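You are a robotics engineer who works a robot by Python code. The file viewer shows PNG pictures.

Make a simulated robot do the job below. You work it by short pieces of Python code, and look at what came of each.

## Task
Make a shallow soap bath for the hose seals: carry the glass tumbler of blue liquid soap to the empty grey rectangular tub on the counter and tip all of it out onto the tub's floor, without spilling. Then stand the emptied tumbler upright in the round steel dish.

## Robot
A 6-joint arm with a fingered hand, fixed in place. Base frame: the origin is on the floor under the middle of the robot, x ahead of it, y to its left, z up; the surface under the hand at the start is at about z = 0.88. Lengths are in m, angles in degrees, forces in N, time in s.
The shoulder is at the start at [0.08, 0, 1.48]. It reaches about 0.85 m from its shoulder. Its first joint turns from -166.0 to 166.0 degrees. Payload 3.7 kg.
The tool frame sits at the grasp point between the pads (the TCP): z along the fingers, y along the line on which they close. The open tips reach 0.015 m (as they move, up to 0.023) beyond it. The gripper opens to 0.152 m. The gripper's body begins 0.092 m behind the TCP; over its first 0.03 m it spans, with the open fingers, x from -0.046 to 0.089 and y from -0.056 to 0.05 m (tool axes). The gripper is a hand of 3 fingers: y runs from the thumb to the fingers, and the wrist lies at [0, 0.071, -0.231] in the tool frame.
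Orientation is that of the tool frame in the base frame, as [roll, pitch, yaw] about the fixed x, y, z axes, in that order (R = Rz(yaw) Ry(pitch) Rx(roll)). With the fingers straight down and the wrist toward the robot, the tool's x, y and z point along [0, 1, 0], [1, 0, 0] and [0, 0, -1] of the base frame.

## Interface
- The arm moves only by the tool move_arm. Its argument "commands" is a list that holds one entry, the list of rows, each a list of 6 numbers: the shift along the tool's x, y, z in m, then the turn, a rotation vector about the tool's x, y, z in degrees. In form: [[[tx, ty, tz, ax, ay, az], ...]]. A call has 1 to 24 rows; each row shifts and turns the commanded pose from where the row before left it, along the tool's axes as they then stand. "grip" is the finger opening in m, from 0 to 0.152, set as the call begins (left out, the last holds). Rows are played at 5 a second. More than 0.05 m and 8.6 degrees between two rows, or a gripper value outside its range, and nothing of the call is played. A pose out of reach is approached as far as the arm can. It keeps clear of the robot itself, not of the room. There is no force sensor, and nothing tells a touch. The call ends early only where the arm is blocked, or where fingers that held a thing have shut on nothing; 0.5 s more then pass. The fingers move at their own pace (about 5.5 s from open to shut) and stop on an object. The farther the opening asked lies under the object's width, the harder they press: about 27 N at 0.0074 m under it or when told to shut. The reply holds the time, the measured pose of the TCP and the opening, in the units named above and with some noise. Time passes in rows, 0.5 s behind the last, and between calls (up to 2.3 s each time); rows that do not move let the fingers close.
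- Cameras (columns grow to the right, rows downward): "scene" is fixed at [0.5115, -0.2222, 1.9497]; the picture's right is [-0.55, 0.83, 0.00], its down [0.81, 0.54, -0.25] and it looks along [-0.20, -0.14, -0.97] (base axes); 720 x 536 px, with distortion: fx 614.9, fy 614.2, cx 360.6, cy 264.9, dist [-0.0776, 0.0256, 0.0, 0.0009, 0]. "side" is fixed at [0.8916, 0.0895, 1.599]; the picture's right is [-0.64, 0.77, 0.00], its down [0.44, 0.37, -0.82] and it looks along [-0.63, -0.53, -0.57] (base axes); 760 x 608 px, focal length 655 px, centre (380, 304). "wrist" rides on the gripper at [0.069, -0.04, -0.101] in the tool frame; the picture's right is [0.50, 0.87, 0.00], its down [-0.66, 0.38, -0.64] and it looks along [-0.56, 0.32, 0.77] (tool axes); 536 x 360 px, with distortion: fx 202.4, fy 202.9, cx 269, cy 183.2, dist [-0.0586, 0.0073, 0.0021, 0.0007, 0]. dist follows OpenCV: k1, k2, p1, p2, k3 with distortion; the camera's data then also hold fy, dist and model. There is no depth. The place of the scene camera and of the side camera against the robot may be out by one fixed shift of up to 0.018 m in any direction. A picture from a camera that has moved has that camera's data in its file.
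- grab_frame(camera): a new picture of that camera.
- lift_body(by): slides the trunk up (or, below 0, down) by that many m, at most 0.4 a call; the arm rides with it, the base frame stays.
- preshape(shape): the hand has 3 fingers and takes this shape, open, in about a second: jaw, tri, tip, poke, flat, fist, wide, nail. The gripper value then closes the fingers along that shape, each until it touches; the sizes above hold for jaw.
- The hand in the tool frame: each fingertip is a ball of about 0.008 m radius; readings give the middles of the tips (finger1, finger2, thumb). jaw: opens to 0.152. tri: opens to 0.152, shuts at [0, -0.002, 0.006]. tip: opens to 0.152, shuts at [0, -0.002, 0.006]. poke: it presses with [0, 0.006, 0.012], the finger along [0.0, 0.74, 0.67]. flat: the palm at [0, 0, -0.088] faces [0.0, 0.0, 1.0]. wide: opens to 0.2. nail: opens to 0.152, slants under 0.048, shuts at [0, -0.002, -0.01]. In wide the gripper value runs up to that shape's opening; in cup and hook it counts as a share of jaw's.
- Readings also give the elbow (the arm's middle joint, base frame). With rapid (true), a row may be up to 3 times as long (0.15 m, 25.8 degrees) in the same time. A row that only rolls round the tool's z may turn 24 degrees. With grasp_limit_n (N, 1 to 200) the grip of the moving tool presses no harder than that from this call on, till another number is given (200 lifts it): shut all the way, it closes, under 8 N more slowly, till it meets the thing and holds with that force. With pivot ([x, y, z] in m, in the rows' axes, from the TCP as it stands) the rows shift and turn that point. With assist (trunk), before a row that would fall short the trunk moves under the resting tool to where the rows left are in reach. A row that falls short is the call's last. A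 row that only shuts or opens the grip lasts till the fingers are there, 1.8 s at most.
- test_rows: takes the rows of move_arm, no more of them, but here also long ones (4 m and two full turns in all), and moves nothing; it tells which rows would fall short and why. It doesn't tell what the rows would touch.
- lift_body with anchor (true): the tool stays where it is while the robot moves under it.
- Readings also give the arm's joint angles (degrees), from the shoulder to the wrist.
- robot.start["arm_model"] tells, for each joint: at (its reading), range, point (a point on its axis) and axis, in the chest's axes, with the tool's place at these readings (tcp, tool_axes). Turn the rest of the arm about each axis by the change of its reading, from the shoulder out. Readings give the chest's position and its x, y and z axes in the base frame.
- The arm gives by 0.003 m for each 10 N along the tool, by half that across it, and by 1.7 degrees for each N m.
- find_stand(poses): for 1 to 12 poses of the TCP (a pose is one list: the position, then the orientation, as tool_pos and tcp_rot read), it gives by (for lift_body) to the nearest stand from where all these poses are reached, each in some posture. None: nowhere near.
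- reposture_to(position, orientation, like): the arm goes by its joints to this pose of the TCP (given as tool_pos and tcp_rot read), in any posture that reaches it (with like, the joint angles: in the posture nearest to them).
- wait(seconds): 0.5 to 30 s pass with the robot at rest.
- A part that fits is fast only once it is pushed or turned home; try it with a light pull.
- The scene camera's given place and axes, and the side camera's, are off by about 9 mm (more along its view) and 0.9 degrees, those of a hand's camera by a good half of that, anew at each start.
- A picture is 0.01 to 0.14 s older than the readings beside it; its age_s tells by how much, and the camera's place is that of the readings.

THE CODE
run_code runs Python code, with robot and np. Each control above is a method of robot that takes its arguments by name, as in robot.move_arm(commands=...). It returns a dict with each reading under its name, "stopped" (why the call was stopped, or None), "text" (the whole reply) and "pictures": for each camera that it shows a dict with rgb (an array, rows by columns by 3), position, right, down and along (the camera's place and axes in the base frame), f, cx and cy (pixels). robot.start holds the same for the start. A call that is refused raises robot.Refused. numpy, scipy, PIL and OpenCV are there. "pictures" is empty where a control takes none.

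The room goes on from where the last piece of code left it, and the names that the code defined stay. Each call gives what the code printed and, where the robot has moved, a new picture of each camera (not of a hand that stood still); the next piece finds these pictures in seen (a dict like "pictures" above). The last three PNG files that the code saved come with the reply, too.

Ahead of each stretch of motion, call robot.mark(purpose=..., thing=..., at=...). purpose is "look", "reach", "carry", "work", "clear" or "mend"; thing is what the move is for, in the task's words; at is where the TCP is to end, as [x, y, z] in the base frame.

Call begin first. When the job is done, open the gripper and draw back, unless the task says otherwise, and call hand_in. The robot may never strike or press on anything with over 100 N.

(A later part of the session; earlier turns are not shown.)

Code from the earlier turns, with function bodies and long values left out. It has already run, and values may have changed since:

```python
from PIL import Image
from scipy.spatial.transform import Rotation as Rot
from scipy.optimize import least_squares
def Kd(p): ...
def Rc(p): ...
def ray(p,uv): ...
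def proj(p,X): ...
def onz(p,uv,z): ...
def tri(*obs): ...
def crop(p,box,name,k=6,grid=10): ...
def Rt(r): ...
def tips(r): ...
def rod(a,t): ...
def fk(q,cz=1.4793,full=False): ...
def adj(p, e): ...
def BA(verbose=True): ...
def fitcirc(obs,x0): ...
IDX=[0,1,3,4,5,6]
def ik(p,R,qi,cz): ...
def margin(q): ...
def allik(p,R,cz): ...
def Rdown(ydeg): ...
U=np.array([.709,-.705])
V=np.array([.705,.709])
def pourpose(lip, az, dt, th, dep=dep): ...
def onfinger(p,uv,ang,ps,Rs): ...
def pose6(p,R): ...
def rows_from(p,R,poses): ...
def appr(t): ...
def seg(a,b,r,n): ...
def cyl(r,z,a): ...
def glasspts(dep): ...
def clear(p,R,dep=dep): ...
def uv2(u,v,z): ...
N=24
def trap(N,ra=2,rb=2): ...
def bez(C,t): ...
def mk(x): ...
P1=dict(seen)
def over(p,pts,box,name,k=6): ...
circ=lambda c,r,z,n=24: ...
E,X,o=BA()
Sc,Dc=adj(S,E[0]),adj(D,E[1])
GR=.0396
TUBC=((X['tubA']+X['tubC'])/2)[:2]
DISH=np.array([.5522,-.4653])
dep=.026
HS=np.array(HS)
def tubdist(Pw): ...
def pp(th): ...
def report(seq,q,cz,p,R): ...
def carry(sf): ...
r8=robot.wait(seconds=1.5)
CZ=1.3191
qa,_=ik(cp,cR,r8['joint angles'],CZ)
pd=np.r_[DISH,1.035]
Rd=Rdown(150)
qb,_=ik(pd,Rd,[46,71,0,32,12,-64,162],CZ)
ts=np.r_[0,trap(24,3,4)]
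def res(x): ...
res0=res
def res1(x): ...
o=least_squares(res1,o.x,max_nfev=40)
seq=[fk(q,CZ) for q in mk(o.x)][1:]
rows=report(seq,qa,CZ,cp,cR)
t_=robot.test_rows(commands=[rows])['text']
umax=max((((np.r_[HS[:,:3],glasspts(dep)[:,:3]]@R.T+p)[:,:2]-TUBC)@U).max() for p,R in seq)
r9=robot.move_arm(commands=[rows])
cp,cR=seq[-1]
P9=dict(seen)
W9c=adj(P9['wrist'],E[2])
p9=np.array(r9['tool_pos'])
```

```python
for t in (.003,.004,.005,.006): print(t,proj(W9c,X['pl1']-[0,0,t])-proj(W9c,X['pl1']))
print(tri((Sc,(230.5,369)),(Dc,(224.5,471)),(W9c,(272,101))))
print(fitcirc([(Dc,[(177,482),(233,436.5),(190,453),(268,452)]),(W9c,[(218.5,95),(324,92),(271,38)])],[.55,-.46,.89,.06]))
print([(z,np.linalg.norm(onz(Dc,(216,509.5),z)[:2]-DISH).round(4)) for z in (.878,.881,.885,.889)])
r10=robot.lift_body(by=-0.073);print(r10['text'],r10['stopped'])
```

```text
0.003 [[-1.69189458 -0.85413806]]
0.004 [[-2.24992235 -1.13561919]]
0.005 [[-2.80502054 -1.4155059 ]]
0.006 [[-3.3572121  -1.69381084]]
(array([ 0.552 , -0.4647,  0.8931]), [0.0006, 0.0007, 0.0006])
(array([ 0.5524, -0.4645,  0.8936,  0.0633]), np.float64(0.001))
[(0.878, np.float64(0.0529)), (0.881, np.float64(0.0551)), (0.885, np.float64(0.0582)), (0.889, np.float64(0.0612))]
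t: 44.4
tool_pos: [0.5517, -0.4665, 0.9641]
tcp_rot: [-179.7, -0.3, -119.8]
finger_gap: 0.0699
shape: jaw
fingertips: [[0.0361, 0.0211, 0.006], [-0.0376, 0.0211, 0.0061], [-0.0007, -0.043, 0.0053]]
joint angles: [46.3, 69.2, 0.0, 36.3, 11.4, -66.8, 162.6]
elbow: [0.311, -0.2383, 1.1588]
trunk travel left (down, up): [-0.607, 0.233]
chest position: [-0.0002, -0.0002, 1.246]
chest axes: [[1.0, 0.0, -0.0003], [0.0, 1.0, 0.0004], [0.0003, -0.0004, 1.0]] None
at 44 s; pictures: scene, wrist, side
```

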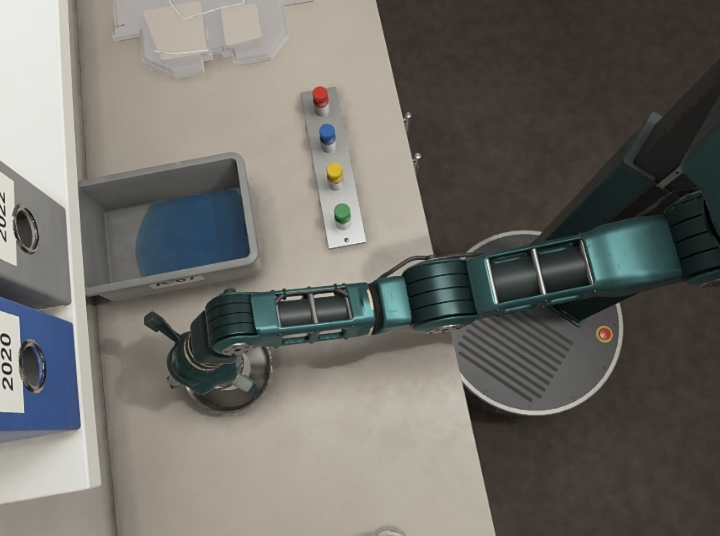

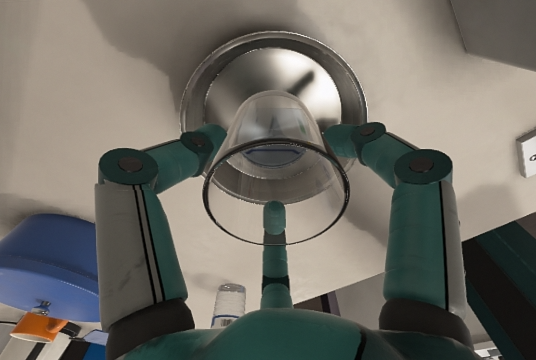

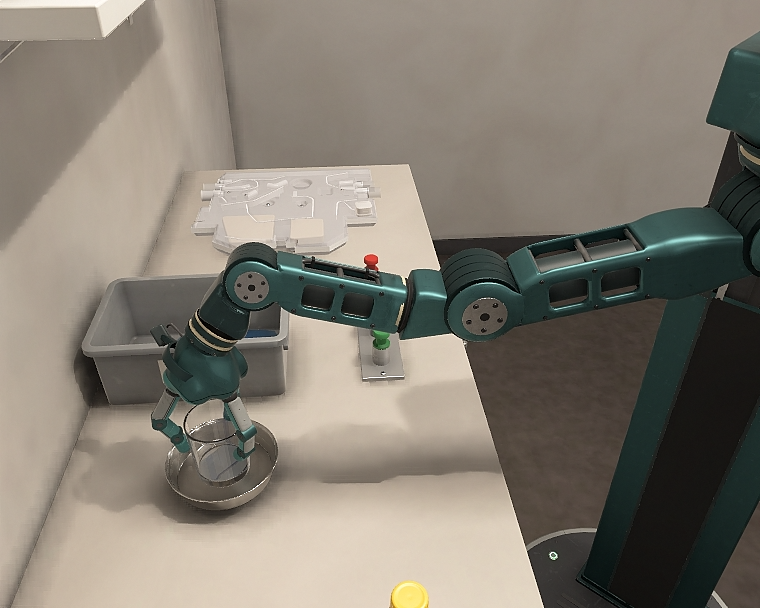

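```python
P10=dict(seen)
r11=robot.move_arm(commands=[[[0,0,d,0,0,0] for d in (.003,.003,.002,.0015,.001)]]);print(r11['text'],r11['stopped'])
w=robot.grab_frame(camera='wrist')['pictures']['wrist'];d_=robot.grab_frame(camera='side')['pictures']['side']
a=crop(P10['wrist'],(170,20,380,260),'a.png',3);b=crop(w,(170,20,380,260),'a.png',3)
Image.fromarray(np.hstack([np.array(a),np.array(b)])).save('a.png')
a=crop(P10['side'],(140,380,290,530),'b.png',5);b=crop(d_,(140,380,290,530),'b.png',5)
Image.fromarray(np.hstack([np.array(a),np.array(b)])).save('b.png')
```

```text
t: 45.7
tool_pos: [0.5507, -0.4662, 0.9576]
tcp_rot: [-179.5, -0.1, -119.8]
finger_gap: 0.0699
shape: jaw
fingertips: [[0.0361, 0.0211, 0.006], [-0.0376, 0.0211, 0.0061], [-0.0007, -0.043, 0.0053]]
joint angles: [46.4, 68.8, 0.0, 35.5, 11.6, -65.5, 162.3]
elbow: [0.3089, -0.2423, 1.1578]
joints allow a turn about the tool's z of: [0.0, -20.0]
trunk travel left (down, up): [-0.607, 0.233]
chest position: [-0.0004, -0.0011, 1.2467]
chest axes: [[1.0, 0.0, 0.0005], [0.0, 1.0, -0.0002], [-0.0005, 0.0002, 1.0]] None
at 46 s; pictures: scene, wrist, side, a.png, b.png
```

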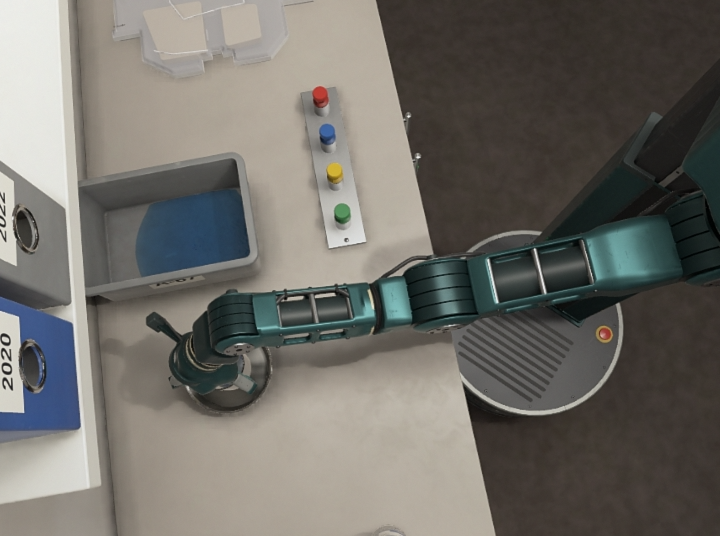

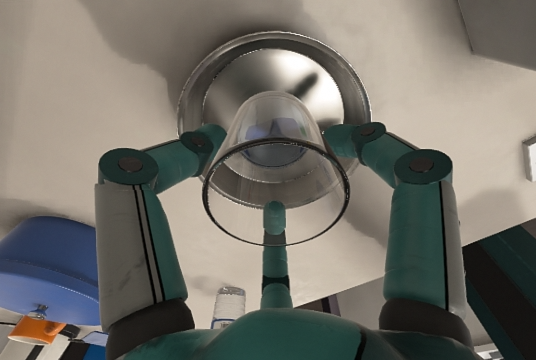

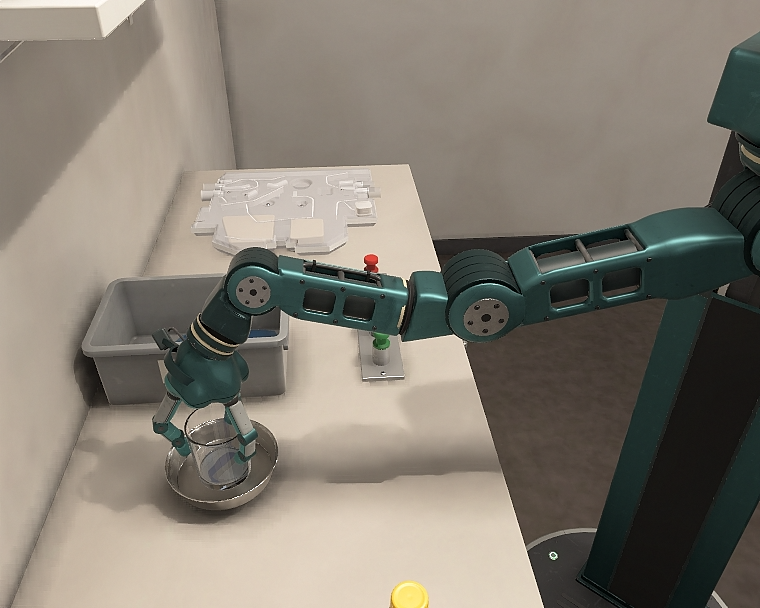

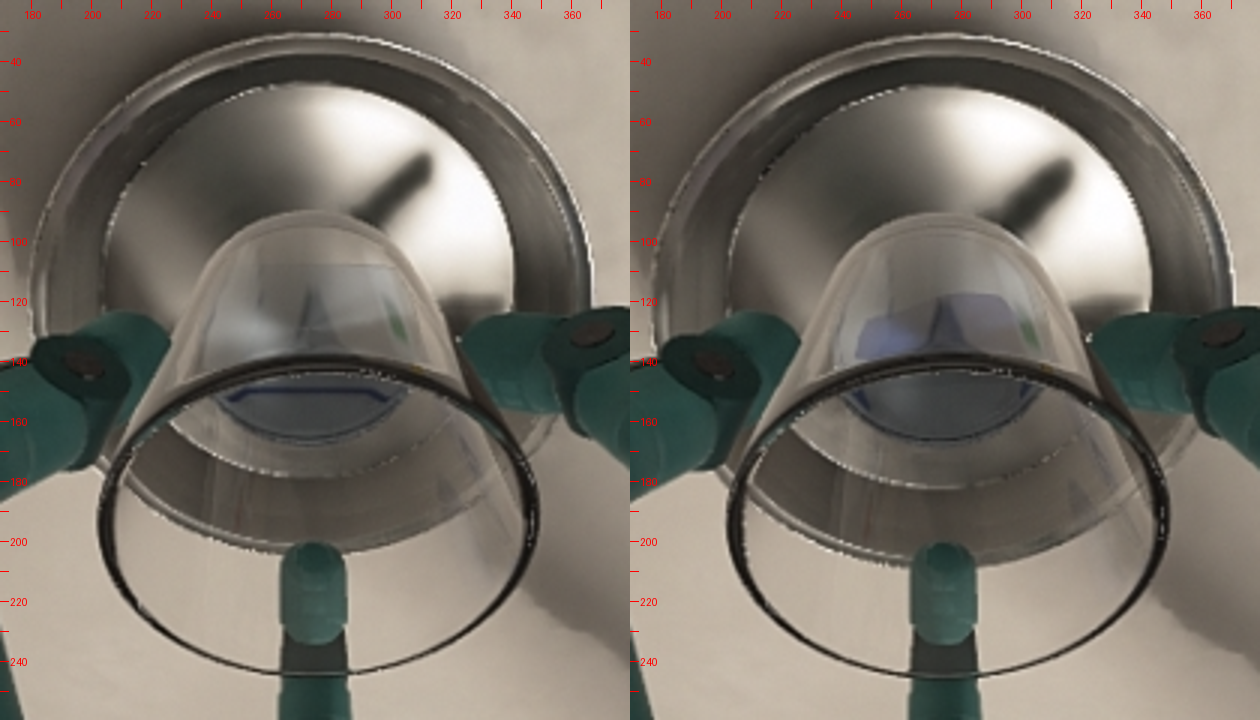

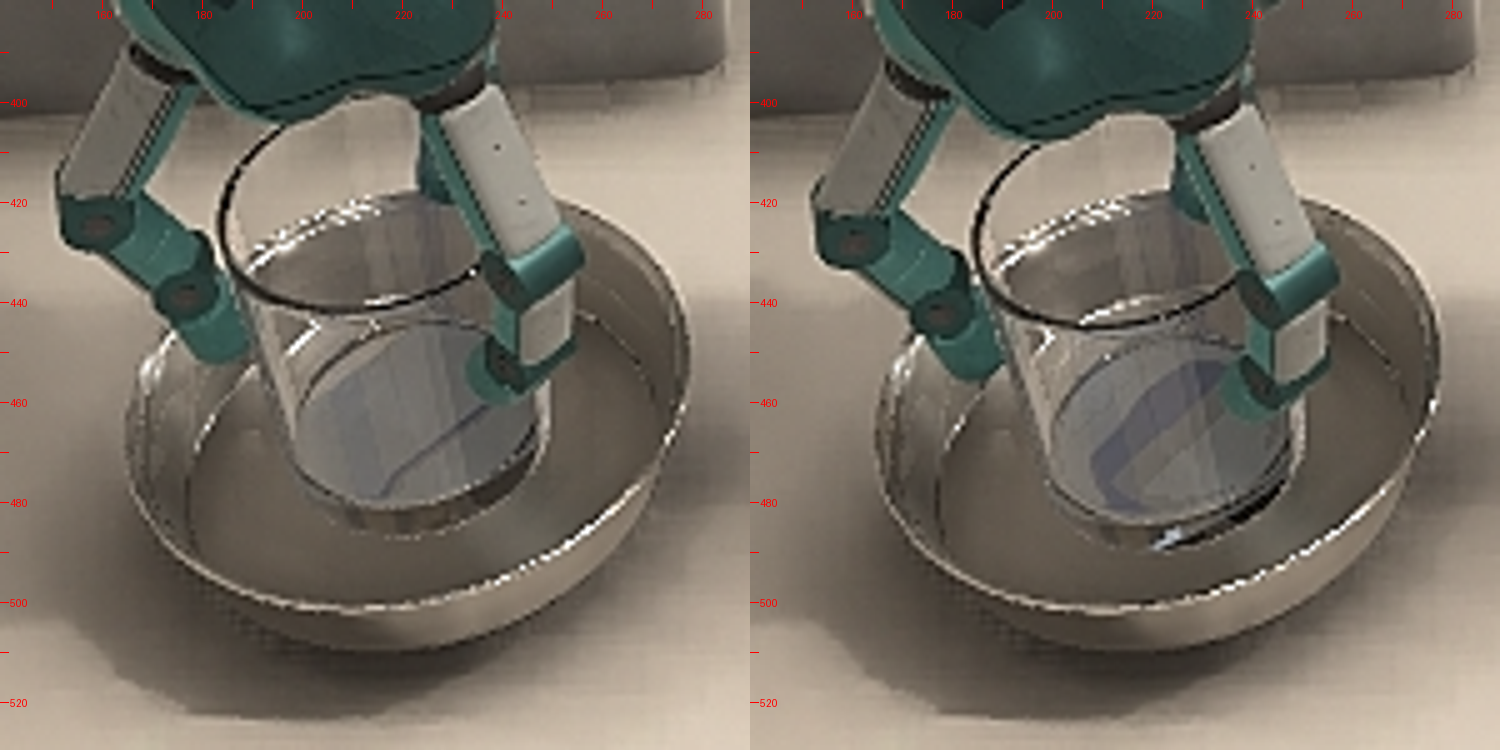

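```python
p11=np.array(r11['tool_pos']);R11=Rt(r11)
back=np.r_[-U,0]
C=[p11,p11+[0,0,.07],p11+[0,0,.13],p11+[0,0,.15]+back*.04]
seq=[(bez(C,t),R11) for t in trap(9,2,1)]
rows=[[0.]*6]*4+rows_from(p11,R11,seq)
t_=robot.test_rows(commands=[rows])['text'];print(t_);assert t_.startswith('every row')
robot.mark(purpose="clear",thing="emptied tumbler standing in the round steel dish",at=[float(a) for a in seq[-1][0]])
r12=robot.move_arm(commands=[rows],grip=0.115);print(r12['text'],r12['stopped'])
```

```text
every row is in reach
fingertips at the last pose, as now bent (base frame): [[0.488, -0.459, 1.096], [0.524, -0.395, 1.096], [0.561, -0.459, 1.098]]
t: 50.8
tool_pos: [0.5258, -0.438, 1.1026]
tcp_rot: [-179.9, 0.0, -119.8]
finger_gap: 0.1112
shape: jaw
fingertips: [[0.0565, 0.0334, 0.0055], [-0.0572, 0.0332, 0.0059], [-0.0005, -0.0664, 0.0054]]
joint angles: [46.3, 73.7, 0.0, 58.2, 10.5, -92.9, 167.7]
elbow: [0.3113, -0.2456, 1.1852]
joints allow a turn about the tool's z of: [0.0, -50.0]
trunk travel left (down, up): [-0.607, 0.233]
chest position: [0.0008, 0.0001, 1.2465]
chest axes: [[1.0, 0.0, -0.0001], [0.0, 1.0, 0.0002], [0.0001, -0.0002, 1.0]] None
at 51 s; pictures: scene, wrist, side
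```

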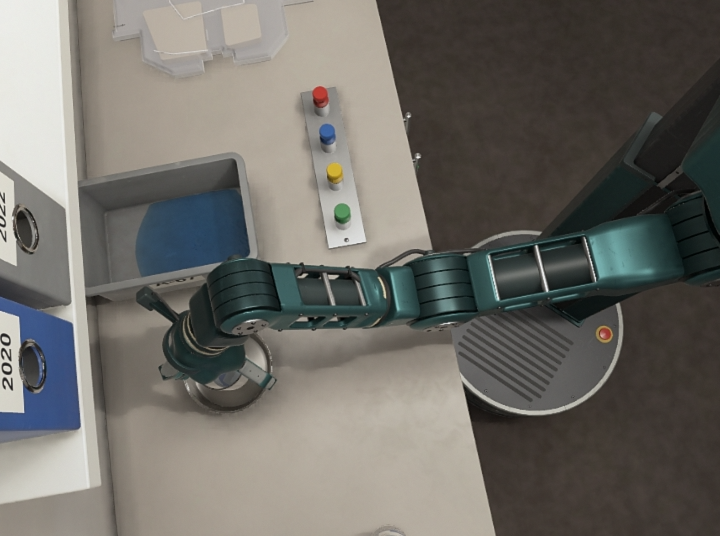

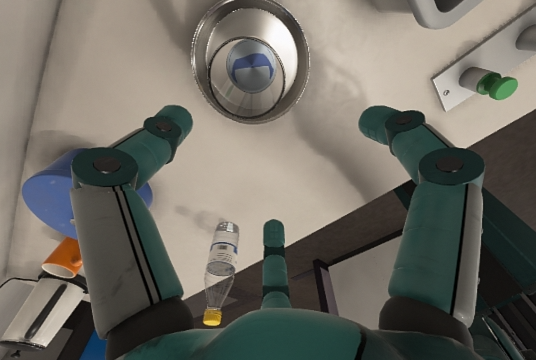

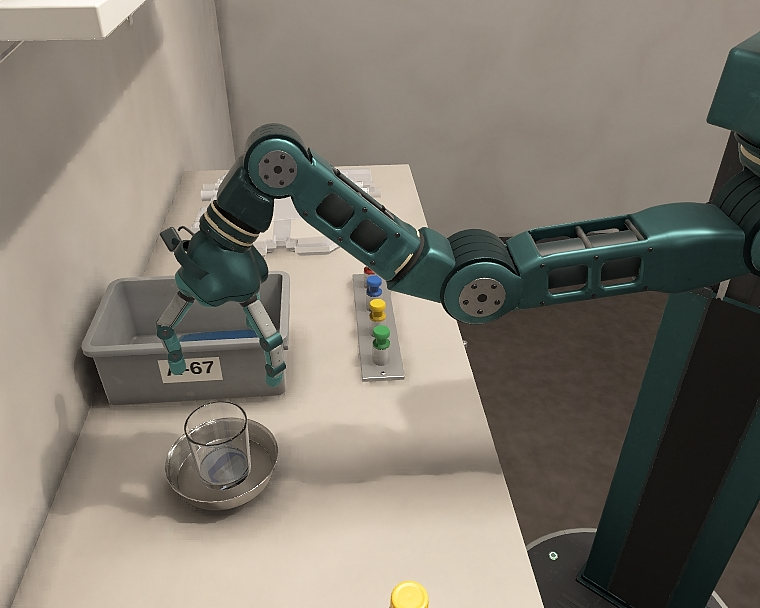

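```python
crop(seen['wrist'],(180,0,320,130),'a.png',7);crop(seen['side'],(60,250,460,560),'b.png',3);crop(seen['scene'],(60,80,400,440),'c.png',3)
def lin(a): a=a/255.;return np.where(a<.04045,a/12.92,((a+.055)/1.055)**2.4)
sc=seen['scene']['rgb'].astype(float);s1=P1['scene']['rgb'].astype(float)
g=lin(sc[60:80,280:340]).mean((0,1))/lin(s1[60:80,280:340]).mean((0,1))
print('tub pool transmission',lin(sc[220:250,170:210]).mean((0,1))/lin(s1[220:250,170:210]).mean((0,1))/g)
```

```text
tub pool transmission [0.13850861 0.34775519 0.7079703 ]
at 51 s; pictures: a.png, b.png, c.png
```

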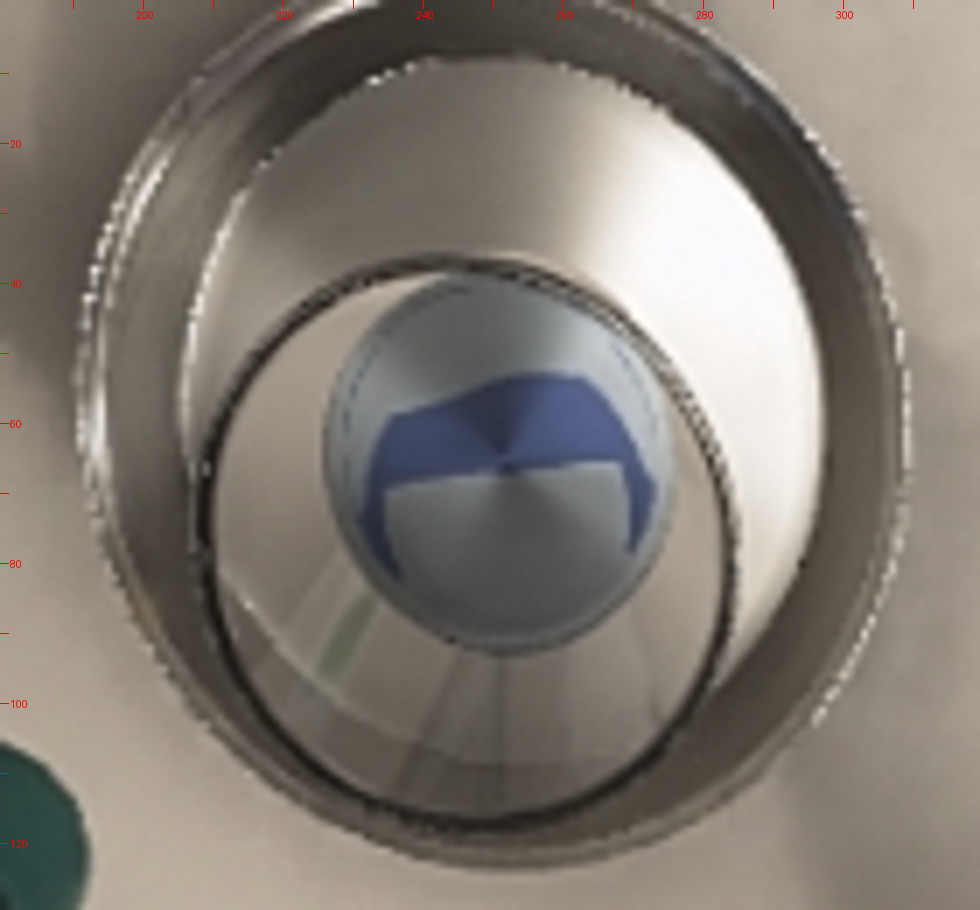

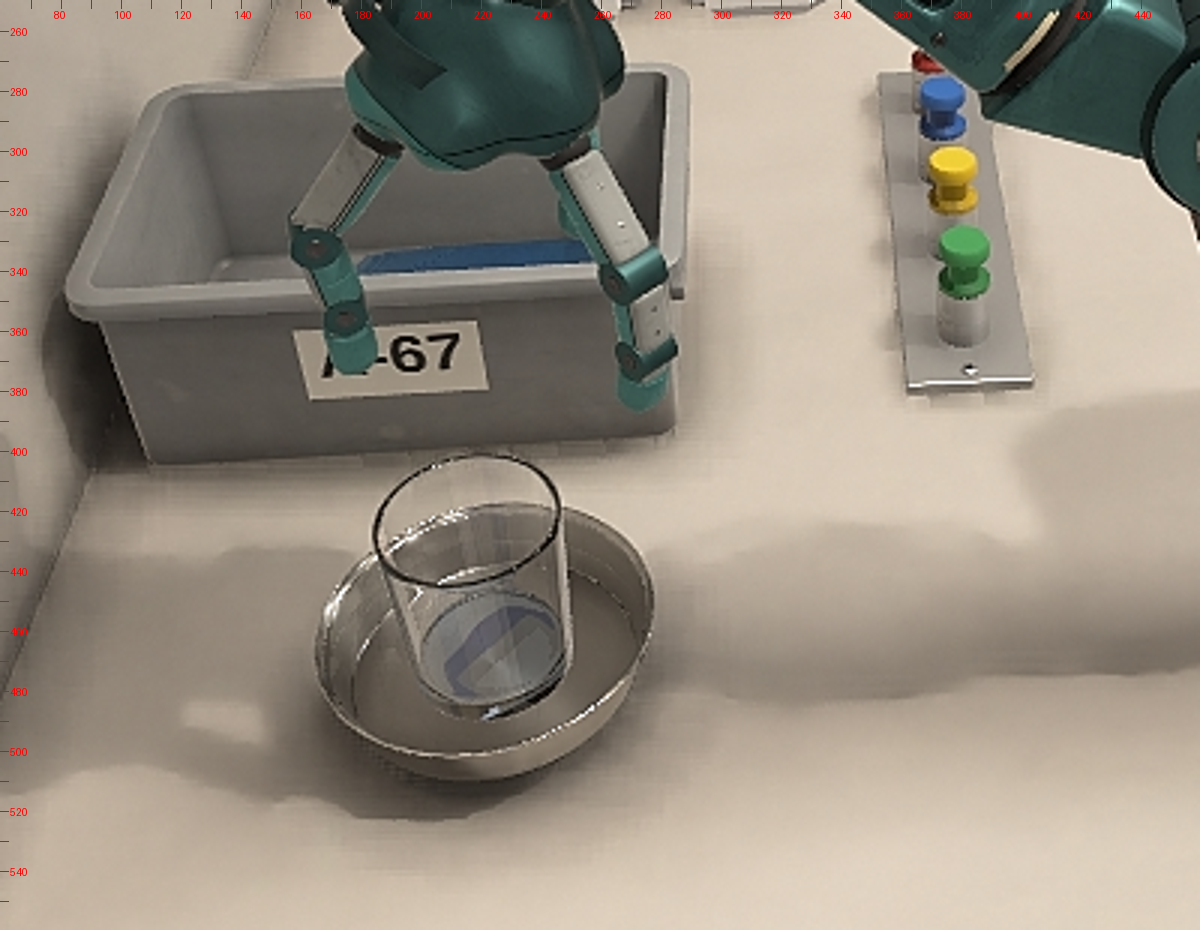

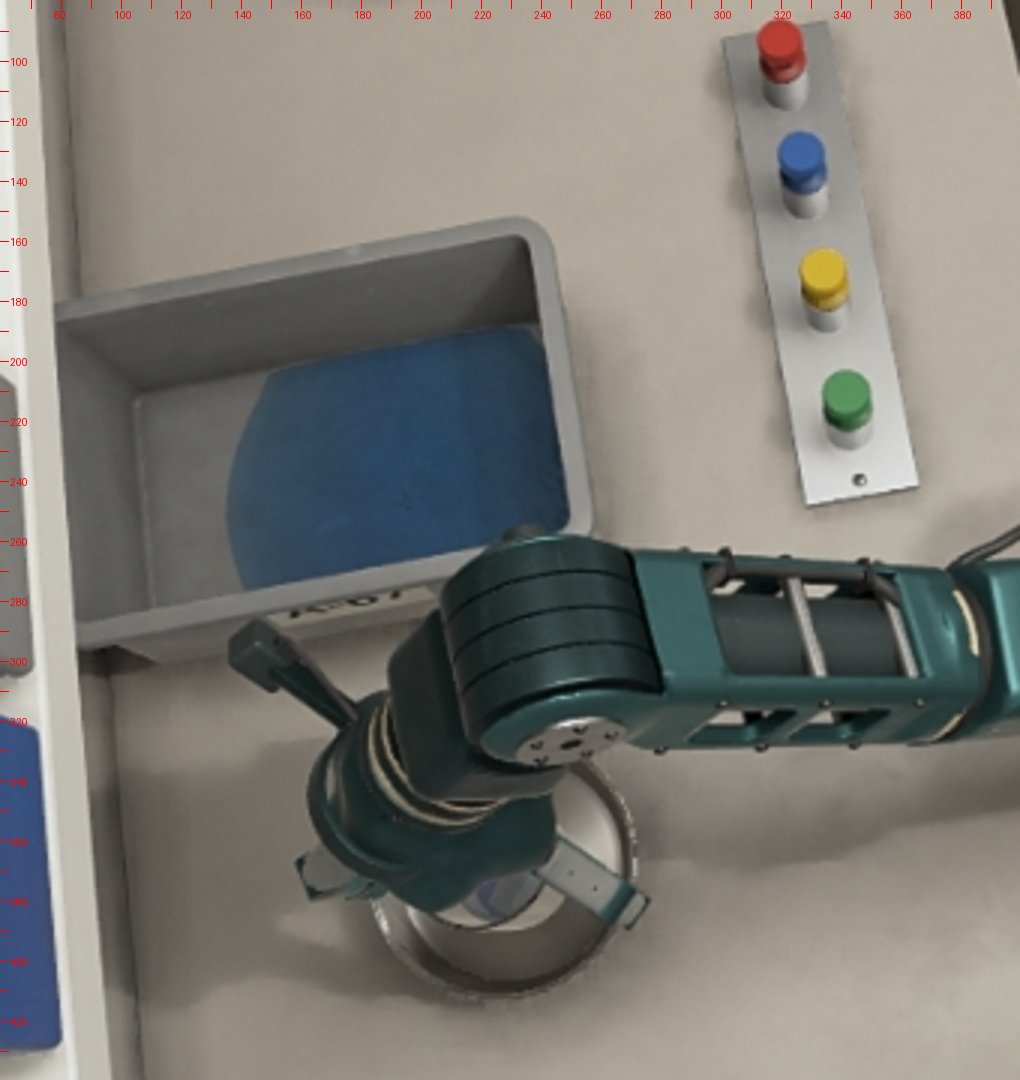

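Request:
hand_in()

```text
Handed in.
```

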